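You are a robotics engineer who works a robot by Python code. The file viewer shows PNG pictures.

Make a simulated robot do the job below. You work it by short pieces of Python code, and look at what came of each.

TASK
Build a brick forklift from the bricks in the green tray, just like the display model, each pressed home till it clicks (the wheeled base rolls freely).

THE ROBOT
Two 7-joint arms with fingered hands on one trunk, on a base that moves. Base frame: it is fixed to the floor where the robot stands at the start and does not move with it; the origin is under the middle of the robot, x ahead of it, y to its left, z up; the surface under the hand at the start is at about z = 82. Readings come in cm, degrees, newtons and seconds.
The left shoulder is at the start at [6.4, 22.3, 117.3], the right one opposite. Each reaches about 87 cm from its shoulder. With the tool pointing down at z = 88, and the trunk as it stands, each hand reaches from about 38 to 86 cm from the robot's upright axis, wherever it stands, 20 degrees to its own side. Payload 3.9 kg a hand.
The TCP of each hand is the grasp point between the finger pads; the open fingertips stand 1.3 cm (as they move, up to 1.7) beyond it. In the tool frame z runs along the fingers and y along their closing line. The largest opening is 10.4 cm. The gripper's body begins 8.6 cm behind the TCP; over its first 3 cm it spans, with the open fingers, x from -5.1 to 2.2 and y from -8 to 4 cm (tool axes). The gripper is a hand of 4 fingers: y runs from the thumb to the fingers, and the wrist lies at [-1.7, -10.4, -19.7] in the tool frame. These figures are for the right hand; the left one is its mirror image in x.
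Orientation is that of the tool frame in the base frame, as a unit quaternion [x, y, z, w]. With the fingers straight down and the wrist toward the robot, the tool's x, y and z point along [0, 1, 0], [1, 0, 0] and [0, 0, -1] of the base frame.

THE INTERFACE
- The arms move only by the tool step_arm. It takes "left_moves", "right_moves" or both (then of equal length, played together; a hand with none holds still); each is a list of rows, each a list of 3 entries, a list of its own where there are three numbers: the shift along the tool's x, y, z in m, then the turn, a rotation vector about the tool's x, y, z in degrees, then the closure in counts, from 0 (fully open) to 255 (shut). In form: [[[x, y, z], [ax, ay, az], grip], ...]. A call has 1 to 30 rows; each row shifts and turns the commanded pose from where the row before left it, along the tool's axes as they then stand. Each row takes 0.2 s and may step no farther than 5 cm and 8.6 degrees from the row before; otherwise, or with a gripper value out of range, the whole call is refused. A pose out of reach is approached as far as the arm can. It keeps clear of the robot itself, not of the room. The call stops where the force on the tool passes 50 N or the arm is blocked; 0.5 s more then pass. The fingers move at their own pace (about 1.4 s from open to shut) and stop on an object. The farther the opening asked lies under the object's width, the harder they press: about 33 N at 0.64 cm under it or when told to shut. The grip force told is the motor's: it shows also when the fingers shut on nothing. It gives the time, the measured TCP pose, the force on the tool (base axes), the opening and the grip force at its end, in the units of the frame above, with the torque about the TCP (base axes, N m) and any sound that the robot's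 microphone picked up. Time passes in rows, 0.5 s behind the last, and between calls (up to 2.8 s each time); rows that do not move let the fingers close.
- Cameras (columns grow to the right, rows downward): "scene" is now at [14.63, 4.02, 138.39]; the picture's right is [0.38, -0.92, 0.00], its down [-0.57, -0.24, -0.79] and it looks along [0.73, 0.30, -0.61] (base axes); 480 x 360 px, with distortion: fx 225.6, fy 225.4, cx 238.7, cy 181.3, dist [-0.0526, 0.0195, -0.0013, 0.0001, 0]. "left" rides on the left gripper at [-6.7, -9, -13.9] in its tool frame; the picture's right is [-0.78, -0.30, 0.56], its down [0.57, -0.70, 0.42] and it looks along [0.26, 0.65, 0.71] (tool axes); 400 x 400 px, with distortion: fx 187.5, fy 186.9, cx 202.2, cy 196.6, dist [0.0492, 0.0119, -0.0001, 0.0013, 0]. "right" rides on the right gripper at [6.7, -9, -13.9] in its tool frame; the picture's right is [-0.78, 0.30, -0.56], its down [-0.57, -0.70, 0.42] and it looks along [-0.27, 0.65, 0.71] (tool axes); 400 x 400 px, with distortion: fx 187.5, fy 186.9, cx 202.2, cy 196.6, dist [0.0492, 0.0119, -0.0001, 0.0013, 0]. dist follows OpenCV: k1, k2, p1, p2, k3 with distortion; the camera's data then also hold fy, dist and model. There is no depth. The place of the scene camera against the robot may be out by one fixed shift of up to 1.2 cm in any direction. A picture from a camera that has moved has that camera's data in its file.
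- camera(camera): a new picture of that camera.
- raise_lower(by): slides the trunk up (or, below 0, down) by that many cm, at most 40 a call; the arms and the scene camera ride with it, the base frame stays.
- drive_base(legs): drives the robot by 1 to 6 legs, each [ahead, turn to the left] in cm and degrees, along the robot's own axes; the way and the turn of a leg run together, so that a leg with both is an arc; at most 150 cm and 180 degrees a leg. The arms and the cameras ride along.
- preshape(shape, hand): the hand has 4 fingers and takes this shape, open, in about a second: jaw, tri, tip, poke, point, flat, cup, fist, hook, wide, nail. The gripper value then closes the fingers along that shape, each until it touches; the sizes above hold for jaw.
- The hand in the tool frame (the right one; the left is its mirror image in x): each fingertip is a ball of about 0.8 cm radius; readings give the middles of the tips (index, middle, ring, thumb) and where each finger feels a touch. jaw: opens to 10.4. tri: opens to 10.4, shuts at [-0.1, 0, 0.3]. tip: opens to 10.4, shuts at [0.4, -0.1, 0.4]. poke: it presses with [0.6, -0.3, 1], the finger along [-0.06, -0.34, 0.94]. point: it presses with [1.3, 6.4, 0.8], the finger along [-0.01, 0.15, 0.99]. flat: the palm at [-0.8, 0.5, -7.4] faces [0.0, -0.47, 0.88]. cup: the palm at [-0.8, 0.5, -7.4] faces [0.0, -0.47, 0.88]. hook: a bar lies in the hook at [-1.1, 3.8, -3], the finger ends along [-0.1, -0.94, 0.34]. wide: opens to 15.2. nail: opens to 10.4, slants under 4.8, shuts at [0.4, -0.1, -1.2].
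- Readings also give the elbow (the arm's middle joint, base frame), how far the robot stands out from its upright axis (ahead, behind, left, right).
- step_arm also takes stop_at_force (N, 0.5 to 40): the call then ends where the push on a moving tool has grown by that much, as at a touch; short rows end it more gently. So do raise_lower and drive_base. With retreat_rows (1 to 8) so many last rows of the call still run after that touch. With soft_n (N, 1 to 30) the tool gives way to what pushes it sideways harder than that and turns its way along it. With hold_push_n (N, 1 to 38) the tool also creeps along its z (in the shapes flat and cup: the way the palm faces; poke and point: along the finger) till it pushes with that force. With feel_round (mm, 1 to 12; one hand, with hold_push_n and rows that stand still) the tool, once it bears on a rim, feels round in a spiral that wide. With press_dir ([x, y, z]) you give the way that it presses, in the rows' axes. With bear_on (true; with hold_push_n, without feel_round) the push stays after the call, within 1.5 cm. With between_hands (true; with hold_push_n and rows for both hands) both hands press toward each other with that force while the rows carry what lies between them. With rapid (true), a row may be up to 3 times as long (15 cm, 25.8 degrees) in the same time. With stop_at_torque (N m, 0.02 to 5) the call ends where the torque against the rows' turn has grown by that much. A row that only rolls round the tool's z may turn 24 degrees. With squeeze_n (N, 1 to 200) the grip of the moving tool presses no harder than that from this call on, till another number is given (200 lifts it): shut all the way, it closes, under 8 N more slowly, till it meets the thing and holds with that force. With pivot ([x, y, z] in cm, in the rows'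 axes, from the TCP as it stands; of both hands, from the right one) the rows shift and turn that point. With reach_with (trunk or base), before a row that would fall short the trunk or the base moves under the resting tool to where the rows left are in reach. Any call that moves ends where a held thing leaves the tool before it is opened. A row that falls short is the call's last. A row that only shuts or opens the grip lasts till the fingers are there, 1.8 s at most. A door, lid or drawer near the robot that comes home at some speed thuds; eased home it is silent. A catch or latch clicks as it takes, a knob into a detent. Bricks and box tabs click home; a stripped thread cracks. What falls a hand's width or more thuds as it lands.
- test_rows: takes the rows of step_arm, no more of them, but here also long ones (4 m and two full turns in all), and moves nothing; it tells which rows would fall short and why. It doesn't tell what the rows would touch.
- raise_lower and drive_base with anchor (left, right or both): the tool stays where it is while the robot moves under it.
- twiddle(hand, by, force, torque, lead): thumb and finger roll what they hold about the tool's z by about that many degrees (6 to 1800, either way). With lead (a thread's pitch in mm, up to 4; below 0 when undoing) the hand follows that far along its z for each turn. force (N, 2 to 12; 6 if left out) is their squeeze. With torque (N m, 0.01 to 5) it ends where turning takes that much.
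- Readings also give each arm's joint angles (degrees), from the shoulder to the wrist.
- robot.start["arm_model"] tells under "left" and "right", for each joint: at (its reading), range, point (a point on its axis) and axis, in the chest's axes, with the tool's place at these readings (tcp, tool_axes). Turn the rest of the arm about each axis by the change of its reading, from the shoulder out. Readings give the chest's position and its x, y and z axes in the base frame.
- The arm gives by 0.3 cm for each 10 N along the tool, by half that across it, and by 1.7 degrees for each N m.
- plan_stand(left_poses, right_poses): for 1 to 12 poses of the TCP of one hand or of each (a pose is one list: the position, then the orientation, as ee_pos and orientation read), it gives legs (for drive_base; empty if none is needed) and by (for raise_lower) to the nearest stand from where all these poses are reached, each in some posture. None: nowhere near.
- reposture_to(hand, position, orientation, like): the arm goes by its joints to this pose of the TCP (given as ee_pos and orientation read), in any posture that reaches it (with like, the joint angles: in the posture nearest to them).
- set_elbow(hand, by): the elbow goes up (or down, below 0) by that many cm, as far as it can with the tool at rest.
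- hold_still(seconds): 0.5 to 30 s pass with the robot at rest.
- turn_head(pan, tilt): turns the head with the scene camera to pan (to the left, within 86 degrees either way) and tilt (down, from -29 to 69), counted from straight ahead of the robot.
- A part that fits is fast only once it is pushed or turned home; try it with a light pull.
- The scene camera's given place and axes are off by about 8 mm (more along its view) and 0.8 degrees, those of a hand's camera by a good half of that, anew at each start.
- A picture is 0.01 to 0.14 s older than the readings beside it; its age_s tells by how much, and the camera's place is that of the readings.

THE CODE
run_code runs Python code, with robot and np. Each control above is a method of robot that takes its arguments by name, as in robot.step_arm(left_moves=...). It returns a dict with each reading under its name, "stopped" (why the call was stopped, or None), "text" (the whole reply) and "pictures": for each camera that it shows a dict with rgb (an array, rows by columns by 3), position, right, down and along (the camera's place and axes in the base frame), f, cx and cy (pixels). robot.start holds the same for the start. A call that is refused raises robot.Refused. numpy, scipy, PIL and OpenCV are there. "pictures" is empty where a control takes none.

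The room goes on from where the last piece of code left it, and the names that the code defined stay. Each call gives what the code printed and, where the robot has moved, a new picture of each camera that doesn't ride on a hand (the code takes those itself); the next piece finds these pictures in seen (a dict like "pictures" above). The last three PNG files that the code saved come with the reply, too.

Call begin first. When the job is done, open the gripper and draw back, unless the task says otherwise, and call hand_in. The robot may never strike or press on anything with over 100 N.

Request:
begin()

```text
The code runs in /workdir/runs/start0.
clock: 0.0
left_ee_pos: [38.46, 47.3, 108.42]
left_orientation: [0.707, 0.707, 0.0, 0.0]
left_wrist_force: [-1.2, -0.5, -0.4]
left_moment: [0.02, 0.0, -0.01]
left_gripper_width: 10.39
left_grasp_force: 0.0
left_shape: jaw
left_fingertips: [[-1.18, 5.98, 0.26], [1.07, 5.97, 0.43], [3.51, 5.93, 0.0], [-0.03, -6.02, 0.03]]
left_joint angles: [-16.2, 57.0, 51.2, 133.3, 75.1, -98.2, 12.8]
left_elbow: [2.62, 47.52, 103.73]
right_ee_pos: [58.82, 2.19, 106.99]
right_orientation: [0.708, 0.707, 0.0, 0.0]
right_wrist_force: [-0.6, 0.4, 0.5]
right_moment: [0.01, -0.03, 0.01]
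right_gripper_width: 10.37
right_grasp_force: 0.0
right_shape: jaw
right_fingertips: [[1.21, 5.94, 0.32], [-1.06, 5.98, 0.36], [-3.56, 5.92, -0.03], [-0.05, -5.98, 0.11]]
right_joint angles: [88.5, 43.3, -62.4, 89.8, -117.1, 85.1, -116.4]
right_elbow: [36.1, -31.43, 122.84]
trunk travel left (down, up): [-62.5, 31.5]
robot x, y, heading: [0.07, 0.06, -0.2]
stands out: [66.5, 23.5, 54.6, 38.3]
chest position: [0.0, 0.13, 117.29]
chest axes: [[1.0, 0.0, -0.0002], [0.0, 1.0, -0.0001], [0.0002, 0.0001, 1.0]]
head pan, tilt: [22.6, 37.9]
at 0 s; pictures: scene
```

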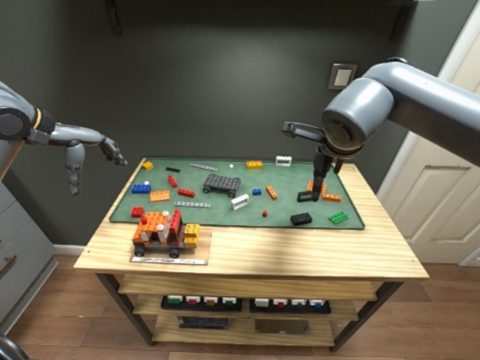

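```python
from PIL import Image
import cv2, time
print(robot.start.keys())
print(robot.start['arm_model'])
def save(img,name,scale=1,crop=None):
    im=Image.fromarray(img)
    if crop: im=im.crop(crop)
    if scale!=1: im=im.resize((int(im.width*scale),int(im.height*scale)),Image.BICUBIC)
    im.save(name)
p=robot.start['pictures']['scene']
print({k:v for k,v in p.items() if k!='rgb'})
save(p['rgb'],'s.png',4,(70,130,430,350))
r=robot.camera(camera='left'); save(r['pictures']['left']['rgb'],'l.png',2)
r=robot.camera(camera='right'); save(r['pictures']['right']['rgb'],'r.png',2)
print(r['text'])
```

```text
dict_keys(['stopped', 'text', 'clock', 'left_ee_pos', 'left_orientation', 'left_wrist_force', 'left_moment', 'left_gripper_width', 'left_grasp_force', 'left_shape', 'left_fingertips', 'left_joint angles', 'left_elbow', 'right_ee_pos', 'right_orientation', 'right_wrist_force', 'right_moment', 'right_gripper_width', 'right_grasp_force', 'right_shape', 'right_fingertips', 'right_joint angles', 'right_elbow', 'trunk travel left (down, up)', 'robot x, y, heading', 'stands out', 'chest position', 'chest axes', 'head pan, tilt', 'pictures', 'arm_model'])
{'left': {'at': [-16.2, 57.0, 51.24, 133.34, 75.08, -98.15, 12.76], 'range': [[-66.0, 170.0], [-23.0, 147.0], [-147.0, 147.0], [2.0, 144.0], [-164.0, 164.0], [-115.0, 115.0], [-172.0, 172.0]], 'point': [[6.98, 15.34, 0.01], [6.41, 22.26, 0.09], [4.55, 29.46, -4.38], [2.42, 47.69, -13.42], [10.95, 48.09, -6.01], [27.92, 49.03, 10.9], [31.23, 49.03, 6.51]], 'axis': [[0.0, -0.9553, -0.2957], [0.9603, 0.0825, -0.2663], [0.2142, -0.8297, 0.5155], [0.6371, -0.2813, -0.7176], [-0.6855, 0.2187, -0.6944], [-0.1764, -0.9753, -0.133], [-0.602, 0.0, 0.7985]], 'slides': [False, False, False, False, False, False, False], 'tcp': [38.37, 47.35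, -8.75], 'tool_axes': [[0.0001, 1.0, 0.0001], [1.0, -0.0001, 0.0002], [0.0002, 0.0001, -1.0]]}, 'right': {'at': [88.51, 43.32, -62.35, 89.76, -117.09, 85.1, -116.44], 'range': [[-66.0, 170.0], [-23.0, 147.0], [-147.0, 147.0], [2.0, 144.0], [-164.0, 164.0], [-115.0, 115.0], [-172.0, 172.0]], 'point': [[6.98, -15.37, 0.01], [9.04, -21.73, 1.92], [16.82, -25.44, 2.85], [36.19, -31.43, 5.63], [43.28, -22.99, 8.12], [48.28, 0.43, 9.41], [51.59, 0.43, 5.02]], 'axis': [[0.0, -0.9554, 0.2954], [-0.0259, -0.2953, -0.9551], [0.8975, -0.4276, 0.1079], [-0.1813, -0.1349, 0.9741], [0.4057, 0.8921, 0.199], [-0.7149, 0.4454, -0.5389], [0.602, 0.0001, -0.7985]], 'slides': [False, False, False, False, False, False, False], 'tcp': [58.73, 2.11, -10.24], 'tool_axes': [[0.0001, 1.0, 0.0001], [1.0, -0.0001, 0.0002], [0.0002, 0.0001, -1.0]]}}
{'position': array([ 14.63,   4.02, 138.39]), 'right': array([ 3.840e-01, -9.233e-01,  1.000e-04]), 'down': array([-0.5674, -0.236 , -0.7889]), 'along': array([ 0.7284,  0.3029, -0.6145]), 'f': 225.6, 'cx': 238.7, 'cy': 181.3, 'fy': 225.4, 'dist': array([-0.0526,  0.0195, -0.0013,  0.0001,  0.    ]), 'model': 'radial', 'age_s': 0.042}
taken
at 0 s; pictures: s.png, l.png, r.png
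```

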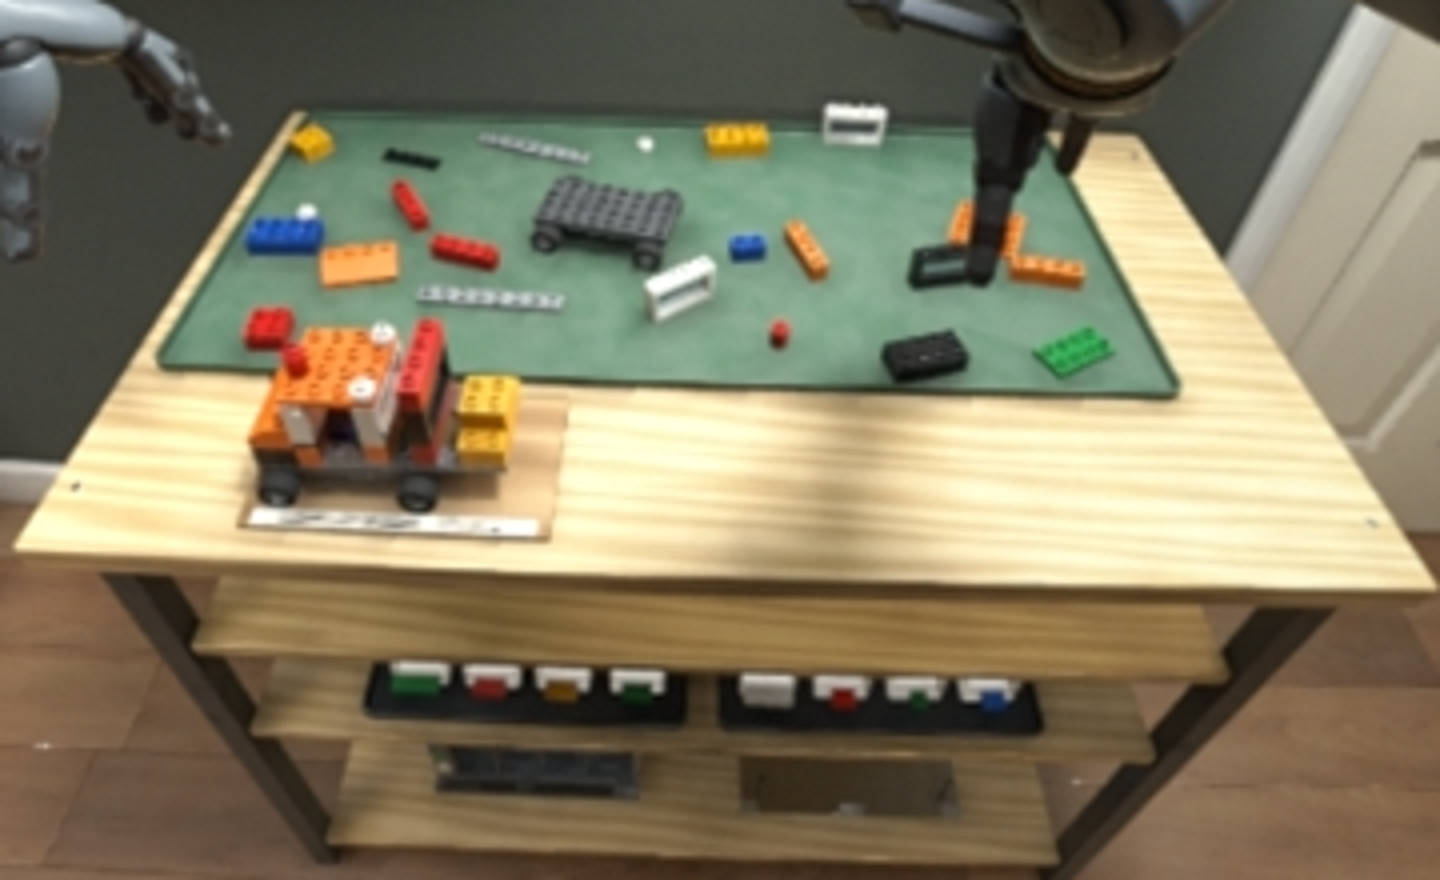

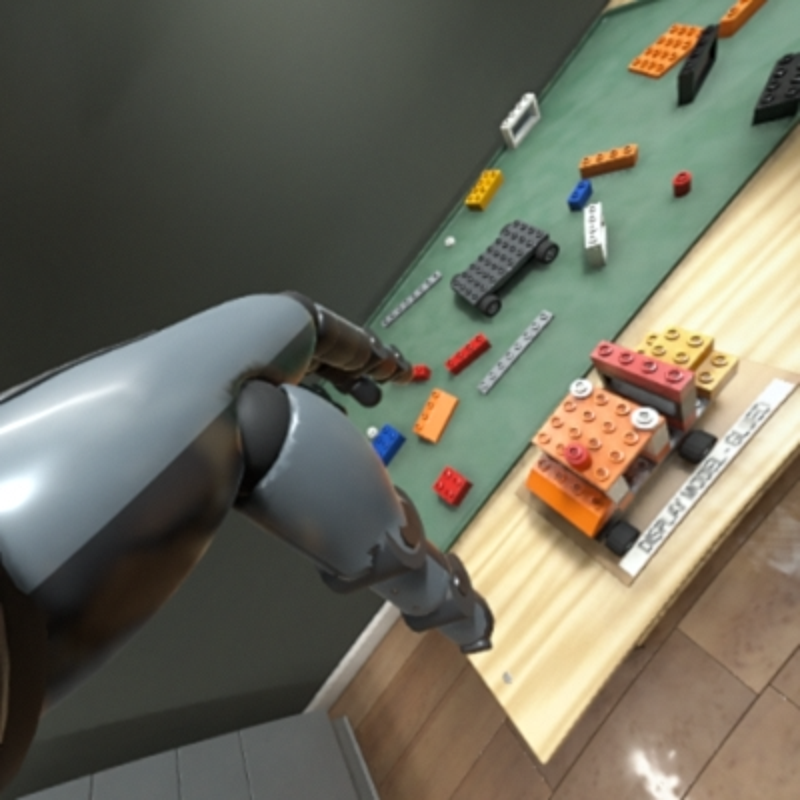

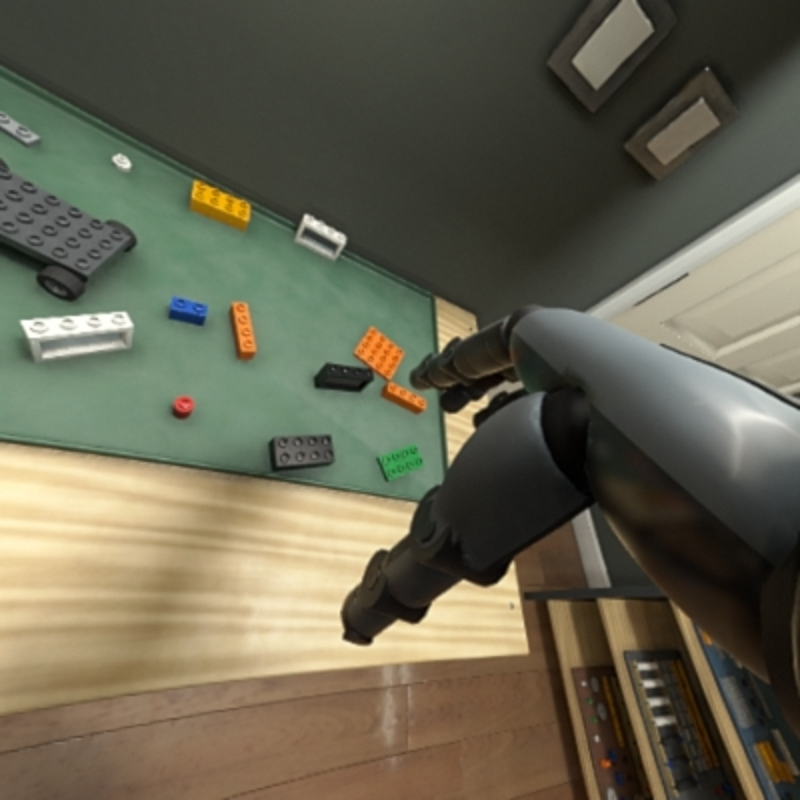

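```python
from scipy.spatial.transform import Rotation as Rot
import pickle, os
np.set_printoptions(precision=2,suppress=True,linewidth=160)
def camR(p):
    R=np.array([p['right'],p['down'],p['along']],float)
    u,s,vt=np.linalg.svd(R); return u@vt
def camK(p): return np.array([[p['f'],0,p['cx']],[0,p.get('fy',p['f']),p['cy']],[0,0,1.]])
def proj(p,X):
    X=np.atleast_2d(np.array(X,float))
    c=(X-p['position'])@camR(p).T
    x=c[:,0]/c[:,2]; y=c[:,1]/c[:,2]
    k1,k2,p1,p2,k3=p['dist']; r2=x*x+y*y
    f=1+k1*r2+k2*r2*r2+k3*r2**3
    xd=x*f+2*p1*x*y+p2*(r2+2*x*x); yd=y*f+p1*(r2+2*y*y)+2*p2*x*y
    uv=np.stack([p['f']*xd+p['cx'],p['fy']*yd+p['cy']],1)
    uv[(c[:,2]<=0)|(r2>4)]=-1e4
    return uv
def ray(p,uv):
    uv=np.array(uv,float).reshape(-1,1,2)
    n=cv2.undistortPointsIter(uv,camK(p),np.array(p['dist']),None,None,(3,50,1e-9)).reshape(-1,2)
    d=np.c_[n,np.ones(len(n))]@camR(p)
    return d/np.linalg.norm(d,axis=1)[:,None]
def onz(p,uv,z):
    d=ray(p,uv); t=(z-p['position'][2])/d[:,2]
    return p['position']+d*t[:,None]
def tri(obs):
    A=np.zeros((3,3));b=np.zeros(3)
    for p,uv in obs:
        d=ray(p,uv)[0];M=np.eye(3)-np.outer(d,d);A+=M;b+=M@p['position']
    X=np.linalg.solve(A,b)
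    return X,[np.round(proj(p,X)[0]-uv,1) for p,uv in obs]
P0=robot.start['pictures']['scene']
L0=robot.camera(camera='left')['pictures']['left']; R0=robot.camera(camera='right')['pictures']['right']
print(L0['position'],R0['position'])
for n,(u,v) in dict(tfl=(16,546),tfr=(1436,587),tbr=(1137,135),tbl=(295,112),trfl=(158,362),trfr=(1180,394),base=(608,215),model=(340,450)).items():
    print(n,onz(P0,(70+u/4,130+v/4),82))
print(tri([(P0,(70+780/4-.5,130+333/4-.5)),(L0,(682/2-.5,183/2-.5)),(R0,(183/2-.5,406/2-.5))]))
print(tri([(P0,(70+645/4-.5,130+144/4-.5)),(L0,(450/2-.5,241/2-.5)),(R0,(122/2-.5,162/2-.5))]))
```

```text
[ 29.35  40.67 122.55] [ 49.85   8.78 120.75]
tfl [[27.98 59.35 82.  ]]
tfr [[ 62.4  -31.56  82.  ]]
tbr [[113.84 -12.06  82.  ]]
tbl [[80.75 80.24 82.  ]]
trfl [[44.81 63.74 82.  ]]
trfr [[ 74.12 -15.67  82.  ]]
base [[77.42 37.39 82.  ]]
model [[43.68 43.66 82.  ]]
(array([65.12, 15.25, 85.06]), [array([2. , 1.8]), array([-1.6, -1.5]), array([-4.7, -1.6])])
(array([86.88, 36.96, 83.96]), [array([1.7, 2.1]), array([-0.4, -0.2]), array([-3.4, -5.8])])
at 0 s; pictures: none, as the robot has not moved
```

```python
S={'r':robot.start,'grip':{'left':0,'right':0}}
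LOG=[]
def upd(r):
    if 'left_ee_pos' in r: S['r']=r
    LOG.append(r.get('text',''))
    return r
def pose(h):
    r=S['r']; return np.array(r[h+'_ee_pos'],float),Rot.from_quat(r[h+'_orientation']).as_matrix()
TH=np.radians(20.7)
RT=Rot.from_euler('z',TH).as_matrix()   # table frame -> base frame
def T2B(x): return np.array(x,float)@RT.T
def B2T(x): return np.array(x,float)@RT
DOWN=np.array([[0,1,0],[1,0,0],[0,0,-1.]]).T
def Rz(a): return Rot.from_euler('z',a,degrees=True).as_matrix()
def Rx(a): return Rot.from_euler('x',a,degrees=True).as_matrix()
def Ry(a): return Rot.from_euler('y',a,degrees=True).as_matrix()
def rows_between(p0,R0,p1,R1,g,step=4.0,astep=7.5,n=None):
    rv=Rot.from_matrix(R0.T@R1).as_rotvec()
    if n is None: n=max(1,int(np.ceil(max(np.linalg.norm(p1-p0)/step,np.degrees(np.linalg.norm(rv))/astep))))
    rows=[];R=R0.copy();dR=Rot.from_rotvec(rv/n).as_matrix()
    for i in range(n):
        rows.append([(R.T@(p1-p0)/n/100).tolist(),np.degrees(rv/n).tolist(),int(g)])
        R=R@dR
    return rows
def step(h,rows,**kw):
    r=upd(robot.step_arm(**{h+'_moves':rows},**kw)); S['grip'][h]=rows[-1][2]; return r
def goto(h,p,R=None,g=None,stp=4.0,astep=7.5,verbose=True,**kw):
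    p0,R0=pose(h); p=np.array(p,float)
    if R is None: R=R0
    if g is None: g=S['grip'][h]
    rows=rows_between(p0,R0,p,R,g,stp,astep)
    for i in range(0,len(rows),30):
        r=step(h,rows[i:i+30],**kw)
        if r['stopped']: print('STOP',r['stopped']); break
    p1,R1=pose(h)
    e=np.linalg.norm(p1-p); ea=np.degrees(Rot.from_matrix(R1.T@R).magnitude())
    if verbose or e>0.5 or ea>2: print(h,'at T',B2T(p1),'err %.2f %.1f'%(e,ea),'F',r[h+'_wrist_force'],'w',r[h+'_gripper_width'])
    return r
def test(h,p,R,p0=None,R0=None):
    a,b=pose(h)
    rows=rows_between(a,b,np.array(p,float),R,S['grip'][h],n=1)
    return robot.test_rows(**{h+'_moves':rows})
PICS={}
def snap(c,name=None):
    p=robot.camera(camera=c)['pictures'][c]
    p=dict(p); p['state']={k:v for k,v in S['r'].items() if k not in('pictures','text','arm_model')}
    if name: PICS[name]=p
    return p
r=upd(robot.drive_base(legs=[[0,20.9]])); print(r['text'])
r=upd(robot.turn_head(pan=0,tilt=45))
```

```text
clock: 2.1
left_ee_pos: [19.03, 57.7, 108.42]
left_orientation: [0.567, 0.823, 0.0, -0.001]
left_wrist_force: [0.0, 0.0, -0.5]
left_moment: [0.0, 0.0, 0.0]
left_gripper_width: 10.37
left_grasp_force: 0.0
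left_shape: jaw
left_fingertips: [[-1.18, 5.98, 0.26], [1.07, 5.97, 0.43], [3.51, 5.93, 0.0], [-0.03, -6.02, 0.03]]
left_joint angles: [-16.2, 57.0, 51.3, 133.4, 75.1, -98.2, 12.8]
left_elbow: [-14.68, 45.53, 103.72]
right_ee_pos: [54.23, 22.78, 106.9]
right_orientation: [0.567, 0.824, 0.0, 0.0]
right_wrist_force: [0.8, 0.7, 0.2]
right_moment: [-0.01, 0.0, -0.02]
right_gripper_width: 10.37
right_grasp_force: 0.0
right_shape: jaw
right_fingertips: [[1.21, 5.94, 0.32], [-1.06, 5.98, 0.36], [-3.47, 6.01, 0.0], [-0.05, -5.98, 0.11]]
right_joint angles: [88.5, 43.3, -62.4, 89.7, -117.1, 85.1, -116.4]
right_elbow: [45.05, -16.57, 122.88]
trunk travel left (down, up): [-62.5, 31.5]
robot x, y, heading: [0.07, -0.14, 20.6]
stands out: [66.5, 24.3, 54.5, 38.3]
chest position: [0.01, 0.11, 117.29]
chest axes: [[0.9349, 0.3548, -0.0002], [-0.3548, 0.9349, 0.0001], [0.0003, 0.0, 1.0]]
head pan, tilt: [22.6, 37.9]
at 3 s; pictures: scene
```

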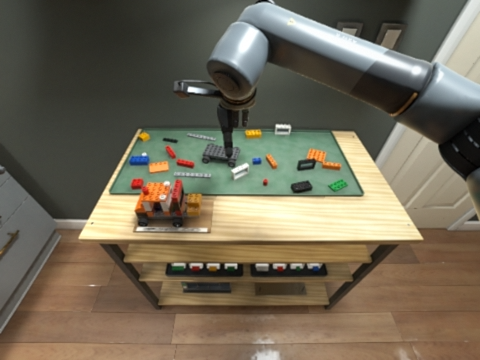

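```python
AM=robot.start['arm_model']
from scipy.optimize import least_squares
def chest():
    r=S['r']; return np.array(r['chest position']),np.array(r['chest axes']).T
def rodr(a,t):
    K=np.array([[0,-a[2],a[1]],[a[2],0,-a[0]],[-a[1],a[0],0]]); return np.eye(3)+np.sin(t)*K+(1-np.cos(t))*K@K
AX={h:np.array(AM[h]['axis'])/np.linalg.norm(AM[h]['axis'],axis=1)[:,None] for h in AM}
PT={h:np.array(AM[h]['point']) for h in AM}
def fk(h,q,ch=None,full=False):
    m=AM[h];R=np.eye(3);t=np.zeros(3);pts=[];axs=[]
    for i in range(7):
        pts.append(R@PT[h][i]+t);axs.append(R@AX[h][i])
        Ri=rodr(AX[h][i],np.radians(q[i]-m['at'][i])); ti=PT[h][i]-Ri@PT[h][i]
        t=R@ti+t;R=R@Ri
    p=R@np.array(m['tcp'])+t;Rt=R@np.array(m['tool_axes']).T
    cp,cR=ch if ch is not None else chest()
    if full: return cR@p+cp,cR@Rt,np.array(pts)@cR.T+cp,np.array(axs)@cR.T
    return cR@p+cp,cR@Rt
def ik(h,p,R,q0,ch=None,it=80):
    rg=np.array(AM[h]['range']);q=np.array(q0,float);mid=rg.mean(1);hw=(rg[:,1]-rg[:,0])/2
    for k in range(it):
        pp,RR,pts,axs=fk(h,q,ch,True)
        e=np.r_[p-pp,20*Rot.from_matrix(R@RR.T).as_rotvec()]
        J=np.r_[np.cross(axs,pp-pts).T,20*axs.T]
        Ji=J.T@np.linalg.inv(J@J.T+1.0*np.eye(6))
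        x=(q-mid)/hw
        dq=Ji@e
        if k<it-15: dq=dq-(np.eye(7)-np.linalg.pinv(J)@J)@(0.15*x**5+0.01*x)
        n=np.abs(dq).max()
        if n>0.3: dq*=0.3/n
        q=np.clip(q+np.degrees(dq),rg[:,0]+2,rg[:,1]-2)
    return q,np.linalg.norm(e),np.min(np.minimum(q-rg[:,0],rg[:,1]-q))
def ikall(h,p,R,ch=None,n=12):
    rg=np.array(AM[h]['range']);rs=np.random.RandomState(0);out=[]
    for i in range(n):
        q,e,m=ik(h,p,R,rs.uniform(rg[:,0]*.7,rg[:,1]*.7),ch)
        if e<0.2 and all(np.abs(q-o[0]).max()>15 for o in out): out.append((q,m,B2T(fk(h,q,ch,True)[2][3])))
    return sorted(out,key=lambda o:-o[1])
def qnow(h): return np.array(S['r'][h+'_joint angles'])
print(fk('right',qnow('right')),pose('right'))
for h,pt in (('right',[55,-20,90]),('right',[60,0,90]),('left',[55,20,90])):
  for yaw in (-90,-45,0,45,90):
    o=ikall(h,T2B(pt),RT@Rz(yaw)@DOWN)
    print(h,pt,yaw,[(np.round(a).astype(int).tolist(),round(m),np.round(e).tolist()) for a,m,e in o[:3]])
```

```text
(array([ 54.16,  22.97, 107.  ]), array([[-0.35,  0.94, -0.  ],
       [ 0.94,  0.35, -0.  ],
       [-0.  , -0.  , -1.  ]])) (array([ 54.16,  22.82, 107.  ]), array([[-0.36,  0.93,  0.  ],
       [ 0.93,  0.36,  0.  ],
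       [ 0.  ,  0.  , -1.  ]]))
right [55, -20, 90] -90 [([99, 50, -109, 85, -94, 92, -38], 23, [35.0, -33.0, 126.0])]
right [55, -20, 90] -45 [([94, 65, -101, 106, -117, 78, -68], 37, [31.0, -40.0, 126.0]), ([15, -7, 3, 119, 146, 103, -150], 12, [18.0, -18.0, 90.0]), ([17, -4, -14, 107, -33, -103, 52], 12, [18.0, -19.0, 90.0])]
right [55, -20, 90] 0 [([76, 81, -84, 112, -121, 51, -117], 32, [24.0, -46.0, 123.0]), ([62, 79, -68, 112, -123, 56, -121], 32, [23.0, -47.0, 119.0]), ([12, 19, -15, 121, 8, -92, 26], 23, [17.0, -31.0, 91.0])]
right [55, -20, 90] 45 [([16, 35, -10, 117, 52, -84, -12], 27, [18.0, -38.0, 95.0]), ([90, 82, -113, 101, -55, 23, 145], 27, [24.0, -46.0, 125.0]), ([23, 63, -27, 119, 67, -62, 0], 25, [19.0, -46.0, 106.0])]
right [55, -20, 90] 90 [([49, 66, -55, 79, -63, 70, 102], 45, [26.0, -45.0, 112.0]), ([40, 62, -36, 100, 102, -75, -55], 40, [24.0, -45.0, 109.0]), ([41, 59, -39, 78, -74, 77, 104], 38, [25.0, -44.0, 108.0])]
right [60, 0, 90] -90 [([99, 9, -108, 41, -84, 99, -44], 16, [37.0, -14.0, 121.0])]
right [60, 0, 90] -45 [([103, 25, -105, 72, -101, 79, -65], 36, [38.0, -21.0, 125.0]), ([40, -8, -33, 77, -21, -109, 81], 6, [27.0, -14.0, 97.0]), ([35, -17, -9, 89, 137, 105, -127], 6, [24.0, -11.0, 96.0])]
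right [60, 0, 90] 0 [([97, 42, -99, 88, -115, 56, -100], 48, [37.0, -29.0, 125.0]), ([48, 28, -55, 102, 22, -87, 68], 28, [31.0, -30.0, 102.0]), ([36, 11, -39, 98, 4, -91, 50], 24, [27.0, -24.0, 95.0])]
right [60, 0, 90] 45 [([48, 37, -50, 103, 49, -66, 19], 41, [31.0, -34.0, 103.0]), ([37, 21, -34, 100, 37, -78, 6], 37, [28.0, -28.0, 97.0])]
right [60, 0, 90] 90 [([71, 40, -74, 63, -62, 60, 114], 55, [36.0, -32.0, 113.0]), ([56, 33, -46, 84, 86, -73, -41], 42, [34.0, -32.0, 106.0]), ([57, 31, -44, 61, -89, 74, 117], 41, [34.0, -30.0, 106.0])]
left [55, 20, 90] -90 [([50, 65, -56, 79, -63, 69, 102], 46, [26.0, 45.0, 112.0]), ([41, 61, -36, 100, 102, -75, -54], 40, [24.0, 45.0, 109.0]), ([41, 59, -39, 78, -75, 77, 105], 38, [25.0, 44.0, 108.0])]
left [55, 20, 90] -45 [([16, 35, -10, 117, 52, -84, -11], 27, [18.0, 38.0, 95.0]), ([91, 82, -115, 101, -54, 22, 145], 27, [24.0, 46.0, 126.0]), ([24, 62, -28, 119, 67, -62, 1], 25, [19.0, 47.0, 106.0])]
left [55, 20, 90] 0 [([76, 80, -85, 112, -121, 51, -116], 32, [24.0, 46.0, 123.0]), ([62, 79, -68, 112, -123, 56, -121], 32, [24.0, 47.0, 119.0]), ([13, 19, -16, 120, 8, -92, 26], 23, [17.0, 31.0, 91.0])]
left [55, 20, 90] 45 [([94, 64, -101, 105, -117, 78, -68], 37, [31.0, 40.0, 126.0]), ([16, -7, 3, 119, 146, 103, -150], 12, [18.0, 19.0, 90.0]), ([17, -4, -15, 107, -33, -104, 52], 11, [18.0, 19.0, 91.0])]
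left [55, 20, 90] 90 [([99, 49, -109, 85, -93, 92, -38], 23, [35.0, 33.0, 126.0])]
at 3 s; pictures: none, as the robot has not moved
```

```python
CAMT={'left':(np.array([-6.7,-9,-13.9]),np.array([[-0.78,-0.30,0.56],[0.57,-0.70,0.42],[0.26,0.65,0.71]])),
      'right':(np.array([6.7,-9,-13.9]),np.array([[-0.78,0.30,-0.56],[-0.57,-0.70,0.42],[-0.27,0.65,0.71]]))}
for h,P in (('left',L0),('right',R0)):
    p=np.array(robot.start[h+'_ee_pos']);R=Rot.from_quat(robot.start[h+'_orientation']).as_matrix()
    print(h,R.T@(P['position']-p),np.round(camR(P)@R,4).tolist())
def quat(R): return Rot.from_matrix(R).as_quat().tolist()
def repost(h,p,R,q=None):
    kw={} if q is None else {'like':[float(x) for x in q]}
    r=upd(robot.reposture_to(hand=h,position=[float(x) for x in p],orientation=quat(R),**kw))
    print(h,r['stopped'],B2T(pose(h)[0]),r[h+'_joint angles']); return r
p=T2B([52,-22,106]);R=RT@Rz(45)@DOWN
o=ikall('right',p,R);print(o)
q,e,m=ik('right',p,R,[30,35,-20,110,50,-80,0]);print(q,e,m)
r=repost('right',p,R,q)
```

```text
left [ -6.63  -9.11 -14.13] [[-0.7761, -0.2954, 0.5571], [0.5724, -0.7007, 0.4259], [0.2646, 0.6495, 0.7129]]
right [  6.58  -8.98 -13.76] [[-0.775, 0.2963, -0.5582], [-0.5738, -0.7001, 0.425], [-0.2648, 0.6497, 0.7126]]
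[(array([-36.18, 127.13,  42.97, 119.06, 125.03, -38.68,  -8.66]), np.float64(19.865382806852537), array([ 14.61, -44.92, 133.36])), (array([ 31.69,  80.96, -14.35, 126.  ,  92.09, -69.14,   4.7 ]), np.float64(17.99936762722608), array([ 17.72, -49.47, 115.68])), (array([ 58.25,  94.67, -52.24, 106.59, -66.63,  55.17, 158.95]), np.float64(13.048631588126625), array([ 17.12, -49.23, 123.59])), (array([139.16, -16.69, 142.  , 126.94, 105.2 ,  88.04,  59.12]), np.float64(5.004847512689253), array([ 26.52,  -1.99, 133.06])), (array([132.96, -19.41, 130.21, 106.08, -73.47, -92.34, -99.87]), np.float64(3.585457794671253), array([ 27.83,  -1.86, 130.7 ]))]
[ 30.66  78.74 -12.63 125.93  90.72 -71.13   4.75] 3.216015323438805e-14 18.06818763709657
right None [ 52.   -21.96 105.96] [30.7, 77.7, -12.6, 126.0, 89.9, -72.0, 4.9]
at 9 s; pictures: scene
```

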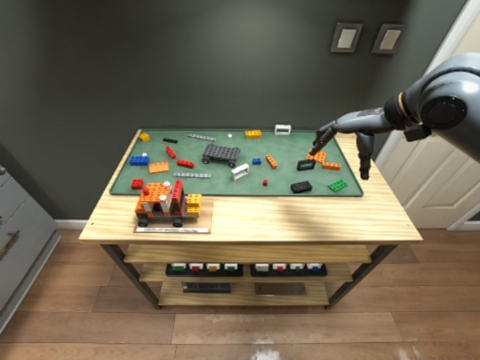

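```python
CAMT={'left':(np.array([-6.67,-9,-13.9]),np.array([[-0.7761, -0.2954, 0.5571], [0.5724, -0.7007, 0.4259], [0.2646, 0.6495, 0.7129]])),
      'right':(np.array([6.67,-9,-13.9]),np.array([[-0.7761, 0.2954, -0.5571], [-0.5724, -0.7007, 0.4259], [-0.2646, 0.6495, 0.7129]]))}
def handsph(h):
    s=1 if h=='right' else -1
    L=[(1.2,6,0,1.2),(-1.1,6,0,1.2),(-3.5,6,0,1.2),(0,-6,0,1.2),(0,-6,-3,1.5),(0,-5,-7,2.5),(1.2,6,-4,1.5),(-3.5,6,-4,1.5),(-1.2,3,-8,4),(-1.3,-2,-11,4.5),(-1.5,-6,-15,4.5),(-1.7,-10.4,-19.7,5.5),(6.7,-9,-13.9,3)]
    L=np.array(L,float);L[:,0]*=s;return L
BOXES={'table':([47,-52,0],[110,46,83]),'tray':([63,-42,0],[102,45,88]),'model':([50,15,0],[62,36,96]),'wall':([103,-200,0],[200,200,300])}
def clear(h,p,R,q=None,ch=None,skip=()):
    L=handsph(h);X=L[:,:3]@R.T+p;rad=L[:,3]
    if q is not None:
        pts=fk(h,q,ch,True)[2]
        F=np.array([pts[3]+(pts[5]-pts[3])*t for t in np.linspace(0,1,6)]);X=np.r_[X,F];rad=np.r_[rad,[6]*6]
    X=B2T(X);m=1e9
    for k,(lo,hi) in BOXES.items():
        if k in skip: continue
        d=np.linalg.norm(np.maximum(np.maximum(np.array(lo)-X,X-np.array(hi)),0),axis=1)-rad
        m=min(m,d.min())
    return m
def viewposes(h,cT,tT,q0,pxs=None,minclear=2.0):
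    c=T2B(cT);t=T2B(tT);d=(t-c)/np.linalg.norm(t-c);out=[]
    s=1 if h=='left' else -1
    for (x,y) in pxs or [(0.35,0),(0.3,-0.4),(0,-0.5),(0.5,0.3)]:
        v=CAMT[h][1].T@np.array([s*x,y,1]);v/=np.linalg.norm(v)
        R0=Rot.align_vectors([d],[v])[0].as_matrix()
        for a in range(0,360,20):
            R=Rot.from_rotvec(d*np.radians(a)).as_matrix()@R0
            p=c-R@CAMT[h][0]
            if clear(h,p,R)<minclear: continue
            q,e,m=ik(h,p,R,q0,it=50)
            if e<0.2 and m>8 and clear(h,p,R,q)>minclear:
                out.append((np.abs(q-q0).max()-0.5*m,p,R,q,m,(x,y),clear(h,p,R,q)))
    return sorted(out,key=lambda o:o[0])
M=np.array([56,25.5,87])
for nm,off in dict(near=[-17,0,5],near2=[-14,0,13],top=[0,0,20],rear=[0,19,7],front=[0,-20,7],far=[16,0,9],fn=[-12,-14,9],rn=[-12,13,9],ff=[12,-14,10]).items():
  for h in ('left','right'):
    o=viewposes(h,M+off,M,np.array([25,45,-20,115,55,-75,0.]))
    print(nm,h,len(o),[(round(a[0]),B2T(a[1]).round().tolist(),a[3].round().tolist(),a[5],round(a[6],1)) for a in o[:1]])
```

```text
near left 0 []
near right 0 []
near2 left 0 []
near2 right 0 []
top left 0 []
top right 0 []
rear left 0 []
rear right 0 []
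front left 0 []
front right 0 []
far left 0 []
far right 0 []
fn left 0 []
fn right 0 []
rn left 0 []
rn right 0 []
ff left 0 []
ff right 0 []
at 9 s; pictures: none, as the robot has not moved
```

```python
PX=[(0.7,0),(0.55,-0.55),(0.1,-0.7),(0.6,0.5)]
VP={}
for nm,off in dict(near=[-20,0,7],near2=[-15,0,15],top=[0,0,23],rear=[0,21,9],front=[0,-22,9],far=[18,0,11],fn=[-14,-15,11],rn=[-14,14,11],ff=[13,-15,12]).items():
  for h in ('left','right'):
    o=viewposes(h,M+off,M,np.array([25,45,-20,115,55,-75,0.]),PX,1.5); VP[nm,h]=o
    print(nm,h,len(o),[(round(a[0]),B2T(a[1]).round().tolist(),a[3].round().tolist(),a[5],round(a[6],1)) for a in o[:1]])
```

```text
near left 3 [(95, [51.0, 34.0, 99.0], [-15.0, 52.0, -21.0, 131.0, -47.0, -58.0, 21.0], (0.55, -0.55), np.float64(2.1))]
near right 0 []
near2 left 2 [(50, [58.0, 30.0, 102.0], [20.0, 67.0, -38.0, 130.0, -2.0, -70.0, -15.0], (0.55, -0.55), np.float64(1.9))]
near2 right 1 [(60, [58.0, 20.0, 102.0], [89.0, -11.0, -86.0, 59.0, 24.0, -95.0, 17.0], (0.55, -0.55), np.float64(1.8))]
top left 8 [(16, [67.0, 26.0, 96.0], [58.0, 54.0, -45.0, 86.0, 73.0, -80.0, -33.0], (0.7, 0), np.float64(1.7))]
top right 1 [(157, [43.0, 27.0, 98.0], [87.0, -1.0, -61.0, 64.0, 101.0, -96.0, 162.0], (0.55, -0.55), np.float64(3.2))]
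rear left 5 [(92, [69.0, 34.0, 93.0], [37.0, 43.0, 4.0, 61.0, 102.0, -82.0, -109.0], (0.55, -0.55), np.float64(1.6))]
rear right 0 []
front left 0 []
front right 11 [(32, [69.0, 16.0, 93.0], [55.0, 20.0, -52.0, 78.0, 71.0, -27.0, -53.0], (0.55, -0.55), np.float64(1.8))]
far left 0 []
far right 0 []
fn left 19 [(88, [55.0, 23.0, 101.0], [22.0, 30.0, -44.0, 116.0, -42.0, -97.0, -0.0], (0.7, 0), np.float64(2.8))]
fn right 19 [(33, [51.0, 26.0, 100.0], [53.0, 19.0, -73.0, 104.0, 4.0, -33.0, -35.0], (0.7, 0), np.float64(1.5))]
rn left 14 [(60, [41.0, 22.0, 93.0], [-20.0, 33.0, 16.0, 117.0, 114.0, -78.0, 74.0], (0.1, -0.7), np.float64(2.7))]
rn right 0 []
ff left 0 []
ff right 0 []
at 9 s; pictures: none, as the robot has not moved
```

```python
def flyto(h,p,R,q,up=10):
    p0,R0=pose(h)
    if p0[2]<104: goto(h,[p0[0],p0[1],106],verbose=False)
    pu=np.array([p[0],p[1],max(p[2]+3,106)])
    qu,e,m=ik(h,pu,R,q)
    repost(h,pu,R,qu)
    return goto(h,p,R,stp=3,stop_at_force=6)
def upright(p,name,scale=2.5,f=None,center=None,size=900):
    # re-render so that world up is picture up, looking at center
    d=center-p['position'];dist=np.linalg.norm(d);d/=dist
    up=np.array([0,0,1.]) if abs(d[2])<0.95 else RT[:,0]
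    rt=np.cross(d,up);rt/=np.linalg.norm(rt);dn=np.cross(d,rt)
    f=f or size*dist/26
    u,v=np.meshgrid(np.arange(size)-size/2,np.arange(size)-size/2)
    X=p['position']+(d+u.reshape(-1,1)/f*rt+v.reshape(-1,1)/f*dn)*10
    uv=proj(p,X).astype(np.float32).reshape(size,size,2)
    im=cv2.remap(p['rgb'],uv[...,0],uv[...,1],cv2.INTER_LANCZOS4)
    if name: Image.fromarray(im).save(name)
    return im
for nm in ('near2','top'):
    _,p,R,q,*_=VP[nm,'left'][0]
    flyto('left',p,R,q); P=snap('left','m_'+nm); upright(P,nm+'.png',center=T2B(M))
```

```text
left None [ 58.37  29.63 105.97] [24.0, 70.7, -35.0, 133.2, 5.1, -73.0, -16.6]
left at T [ 58.5   29.55 101.85] err 0.19 0.4 F [0.7, 0.0, 0.6] w 10.37
left None [ 66.45  26.3  106.07] [74.6, 61.7, -54.9, 85.1, 87.0, -82.4, -32.0]
left at T [66.81 26.21 95.47] err 0.27 0.3 F [-0.1, -0.2, 1.1] w 10.37
at 21 s; pictures: scene, near2.png, top.png
```

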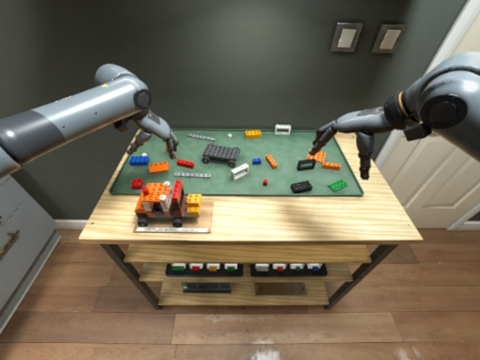

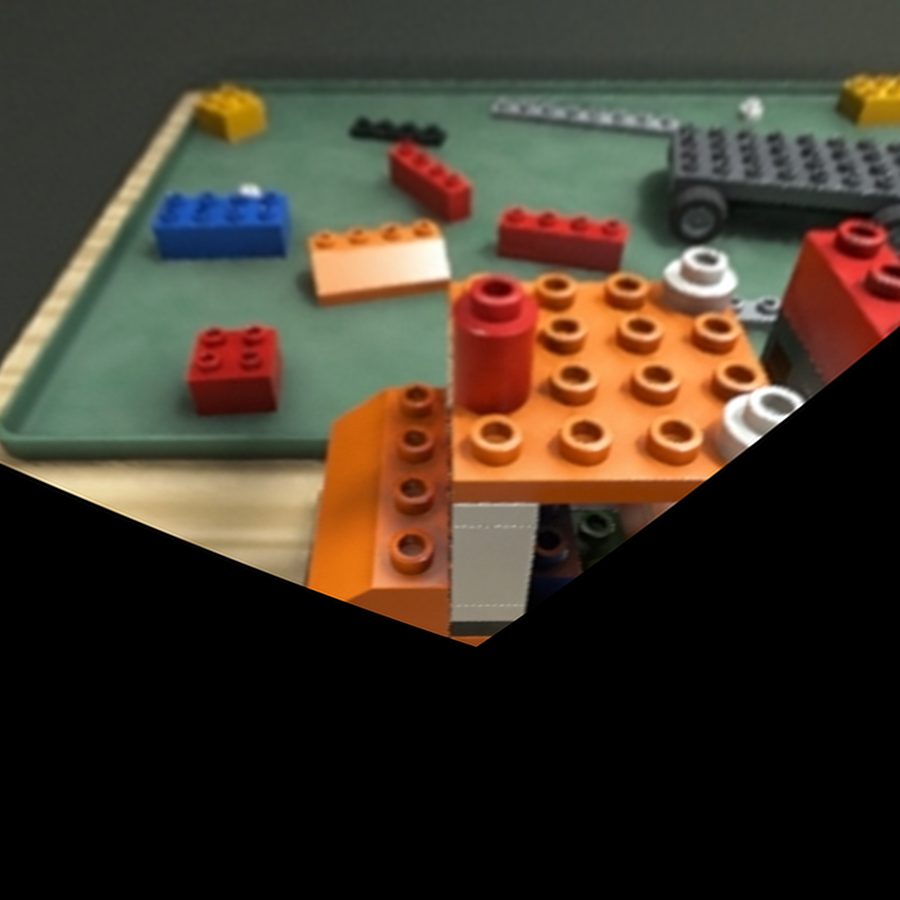

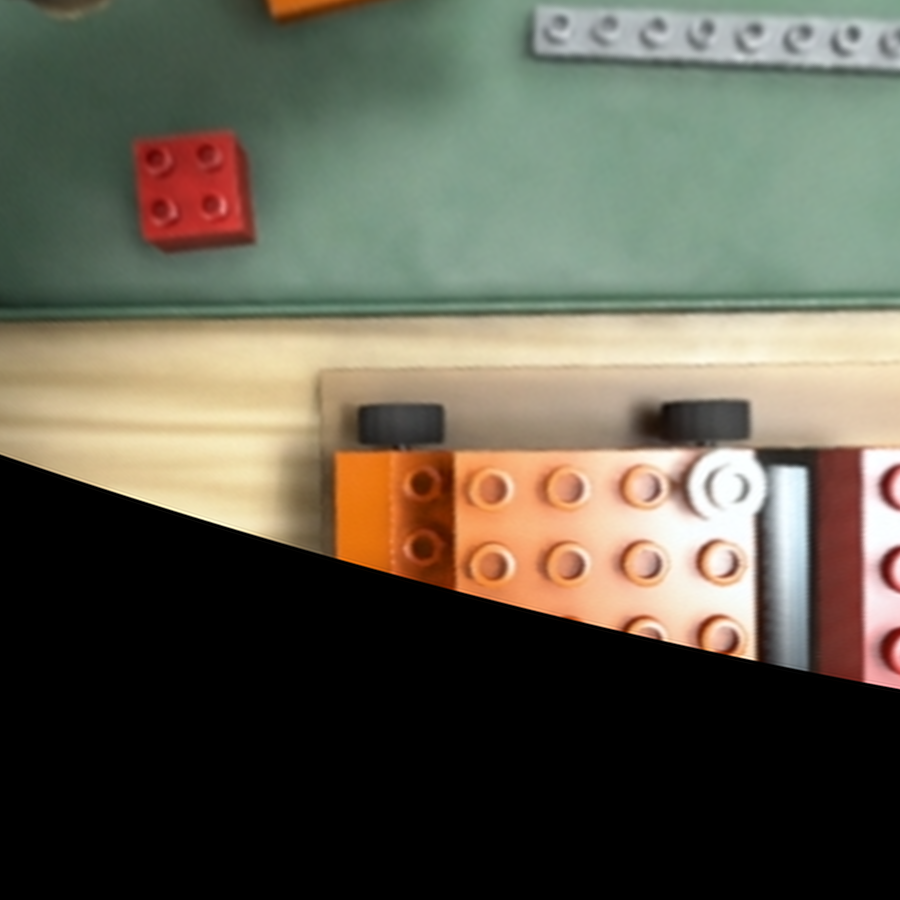

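```python
def up2uv(p,center,xy,size=900,f=None):
    d=center-p['position'];dist=np.linalg.norm(d);d/=dist
    up=np.array([0,0,1.]) if abs(d[2])<0.95 else RT[:,0]
    rt=np.cross(d,up);rt/=np.linalg.norm(rt);dn=np.cross(d,rt)
    f=f or size*dist/26
    return proj(p,p['position']+(d+(xy[0]-size/2)/f*rt+(xy[1]-size/2)/f*dn)*10)[0]
A,B=PICS['m_near2'],PICS['m_top']
for a,b in (((706,258),(728,485)),((555,285),(568,487)),((417,396),(422,482)),((208,357),(162,210))):
    X,e=tri([(A,up2uv(A,T2B(M),a)),(B,up2uv(B,T2B(M),b))]);print(B2T(X),e)
X,e=tri([(A,up2uv(A,T2B(M),(706,258))),(L0,(581/2,386/2))]);print(B2T(X),e)
print(B2T(A['position']),B2T(B['position']))
save(A['rgb'],'a.png',2);save(B['rgb'],'b.png',2)
```

```text
[55.34 19.83 93.64] [array([-0.7, -0.6]), array([0.1, 1. ])]
[55.26 23.05 92.99] [array([-0.8, -1. ]), array([0.3, 1.3])]
[55.2  26.27 89.74] [array([-0.5, -0.7]), array([0.3, 0.8])]
[63.72 34.88 84.34] [array([-0.2, -0.5]), array([0.2, 0.6])]
[55.6  19.41 93.47] [array([-3. , -4.4]), array([-1.9,  1.6])]
[ 40.97  25.43 102.02] [ 56.15  25.36 109.91]
at 21 s; pictures: a.png, b.png
```

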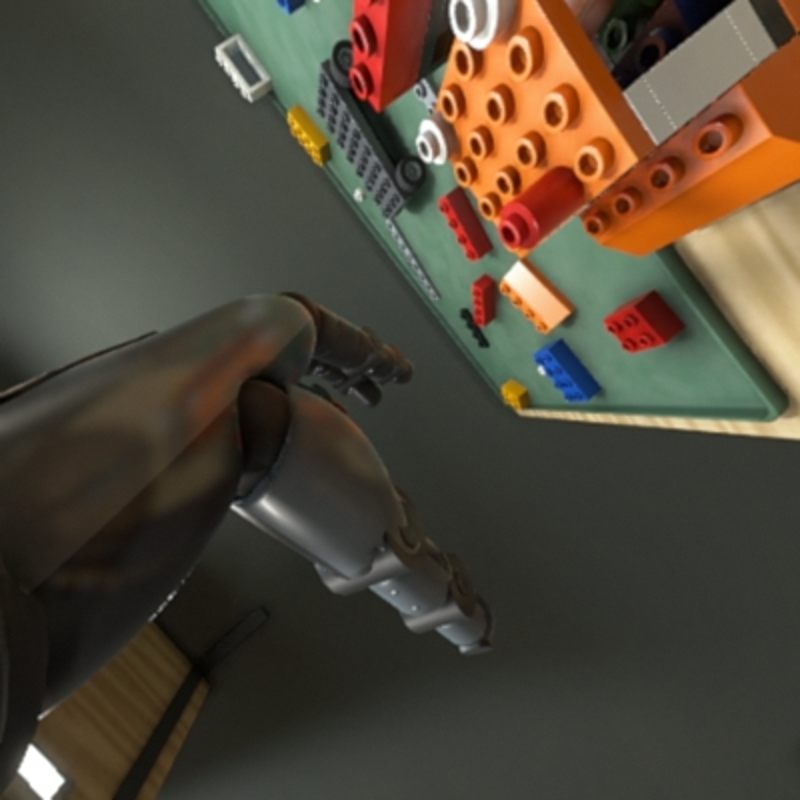

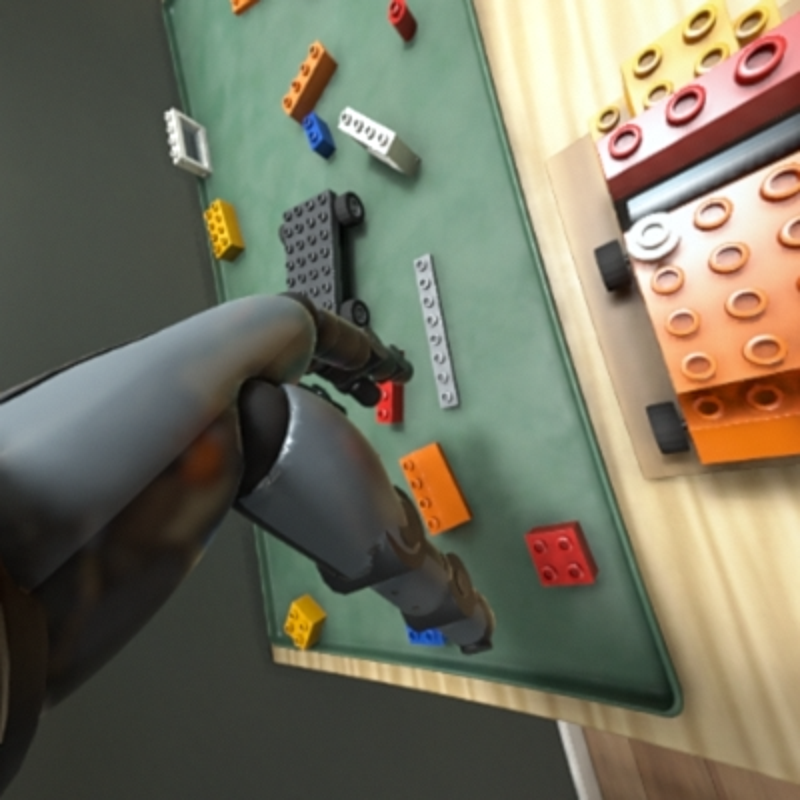

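```python
BOXES['model']=([48,9,0],[58,30,96]); BOXES['tray']=([60,-40,0],[100,42,88])
M=np.array([53,21,89.])
PX=[(0.5,0),(0.4,-0.4),(0.0,-0.55),(0.45,0.4)]
VP={}
for nm,off in dict(near=[-21,0,5],near2=[-17,0,14],top=[0,0,24],rear=[0,22,8],front=[0,-23,8],far=[21,0,9],fn=[-15,-16,9],rn=[-15,15,9],ff=[14,-16,10],rf=[14,16,10]).items():
  for h in ('left','right'):
    o=viewposes(h,M+off,M,np.array([25,45,-20,115,55,-75,0.]),PX,1.5); VP[nm,h]=o
    print(nm,h,len(o),[(round(a[0]),B2T(a[1]).round().tolist(),a[3].round().tolist(),a[5],round(a[6],1)) for a in o[:1]])
```

```text
near left 2 [(94, [49.0, 27.0, 97.0], [-30.0, 26.0, -13.0, 135.0, -44.0, -20.0, 22.0], (0.5, 0), np.float64(1.7))]
near right 3 [(97, [48.0, 17.0, 101.0], [49.0, -14.0, -79.0, 71.0, -46.0, -102.0, -1.0], (0.4, -0.4), np.float64(2.0))]
near2 left 4 [(94, [47.0, 28.0, 91.0], [-31.0, 6.0, -15.0, 133.0, -40.0, -44.0, 100.0], (0.45, 0.4), np.float64(2.0))]
near2 right 2 [(59, [53.0, 16.0, 102.0], [86.0, -0.0, -84.0, 83.0, 23.0, -105.0, 19.0], (0.4, -0.4), np.float64(1.9))]
top left 11 [(19, [58.0, 28.0, 97.0], [58.0, 67.0, -50.0, 102.0, 76.0, -88.0, 19.0], (0.5, 0), np.float64(2.9))]
top right 4 [(51, [58.0, 14.0, 97.0], [88.0, 7.0, -67.0, 61.0, 71.0, -90.0, 46.0], (0.5, 0), np.float64(2.9))]
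rear left 11 [(85, [61.0, 27.0, 95.0], [36.0, 41.0, 3.0, 60.0, 118.0, -99.0, -93.0], (0.5, 0), np.float64(1.7))]
rear right 0 []
front left 0 []
front right 12 [(44, [64.0, 12.0, 95.0], [47.0, 27.0, -44.0, 93.0, 79.0, -36.0, -68.0], (0.4, -0.4), np.float64(2.0))]
far left 0 []
far right 0 []
fn left 24 [(98, [39.0, 17.0, 85.0], [-16.0, -3.0, -37.0, 126.0, -51.0, -100.0, 63.0], (0.0, -0.55), np.float64(2.4))]
fn right 18 [(45, [50.0, 18.0, 100.0], [43.0, 26.0, -68.0, 117.0, -3.0, -41.0, -27.0], (0.5, 0), np.float64(1.6))]
rn left 16 [(44, [38.0, 20.0, 91.0], [-22.0, 30.0, 13.0, 118.0, 112.0, -76.0, 48.0], (0.0, -0.55), np.float64(2.0))]
rn right 0 []
ff left 0 []
ff right 0 []
rf left 0 []
rf right 0 []
at 21 s; pictures: none, as the robot has not moved
```

```python
def flyto(h,p,R,q,hz=107):
    p0,R0=pose(h)
    if p0[2]<hz-1: goto(h,[p0[0],p0[1],hz],verbose=False,stop_at_force=6)
    pu=np.array([p[0],p[1],max(p[2]+3,hz)])
    qu,e,m=ik(h,pu,R,q)
    repost(h,pu,R,qu)
    return goto(h,p,R,stp=3,stop_at_force=6)
for nm in ('top','rear','rn'):
    _,p,R,q,*_=VP[nm,'left'][0]
    flyto('left',p,R,q); P=snap('left','m2_'+nm); upright(P,nm+'.png',center=T2B(M))
```

```text
left None [ 58.09  28.11 106.87] [79.1, 74.4, -63.0, 100.2, 90.7, -89.1, 18.5]
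left at T [58.09 27.87 97.51] err 0.16 0.1 F [0.0, 0.5, -0.6] w 10.37
left None [ 60.85  27.08 106.98] [41.2, 53.4, -3.5, 68.6, 131.8, -93.2, -81.7]
left at T [60.76 27.18 95.1 ] err 0.13 0.1 F [0.0, 0.1, -1.2] w 10.37
left None [ 38.27  19.84 106.84] [-33.4, 69.6, 28.6, 131.6, 148.7, -52.7, 52.3]
left at T [38.34 19.82 90.81] err 0.27 0.3 F [0.3, 0.5, 0.3] w 10.37
at 59 s; pictures: scene, top.png, rear.png, rn.png
```

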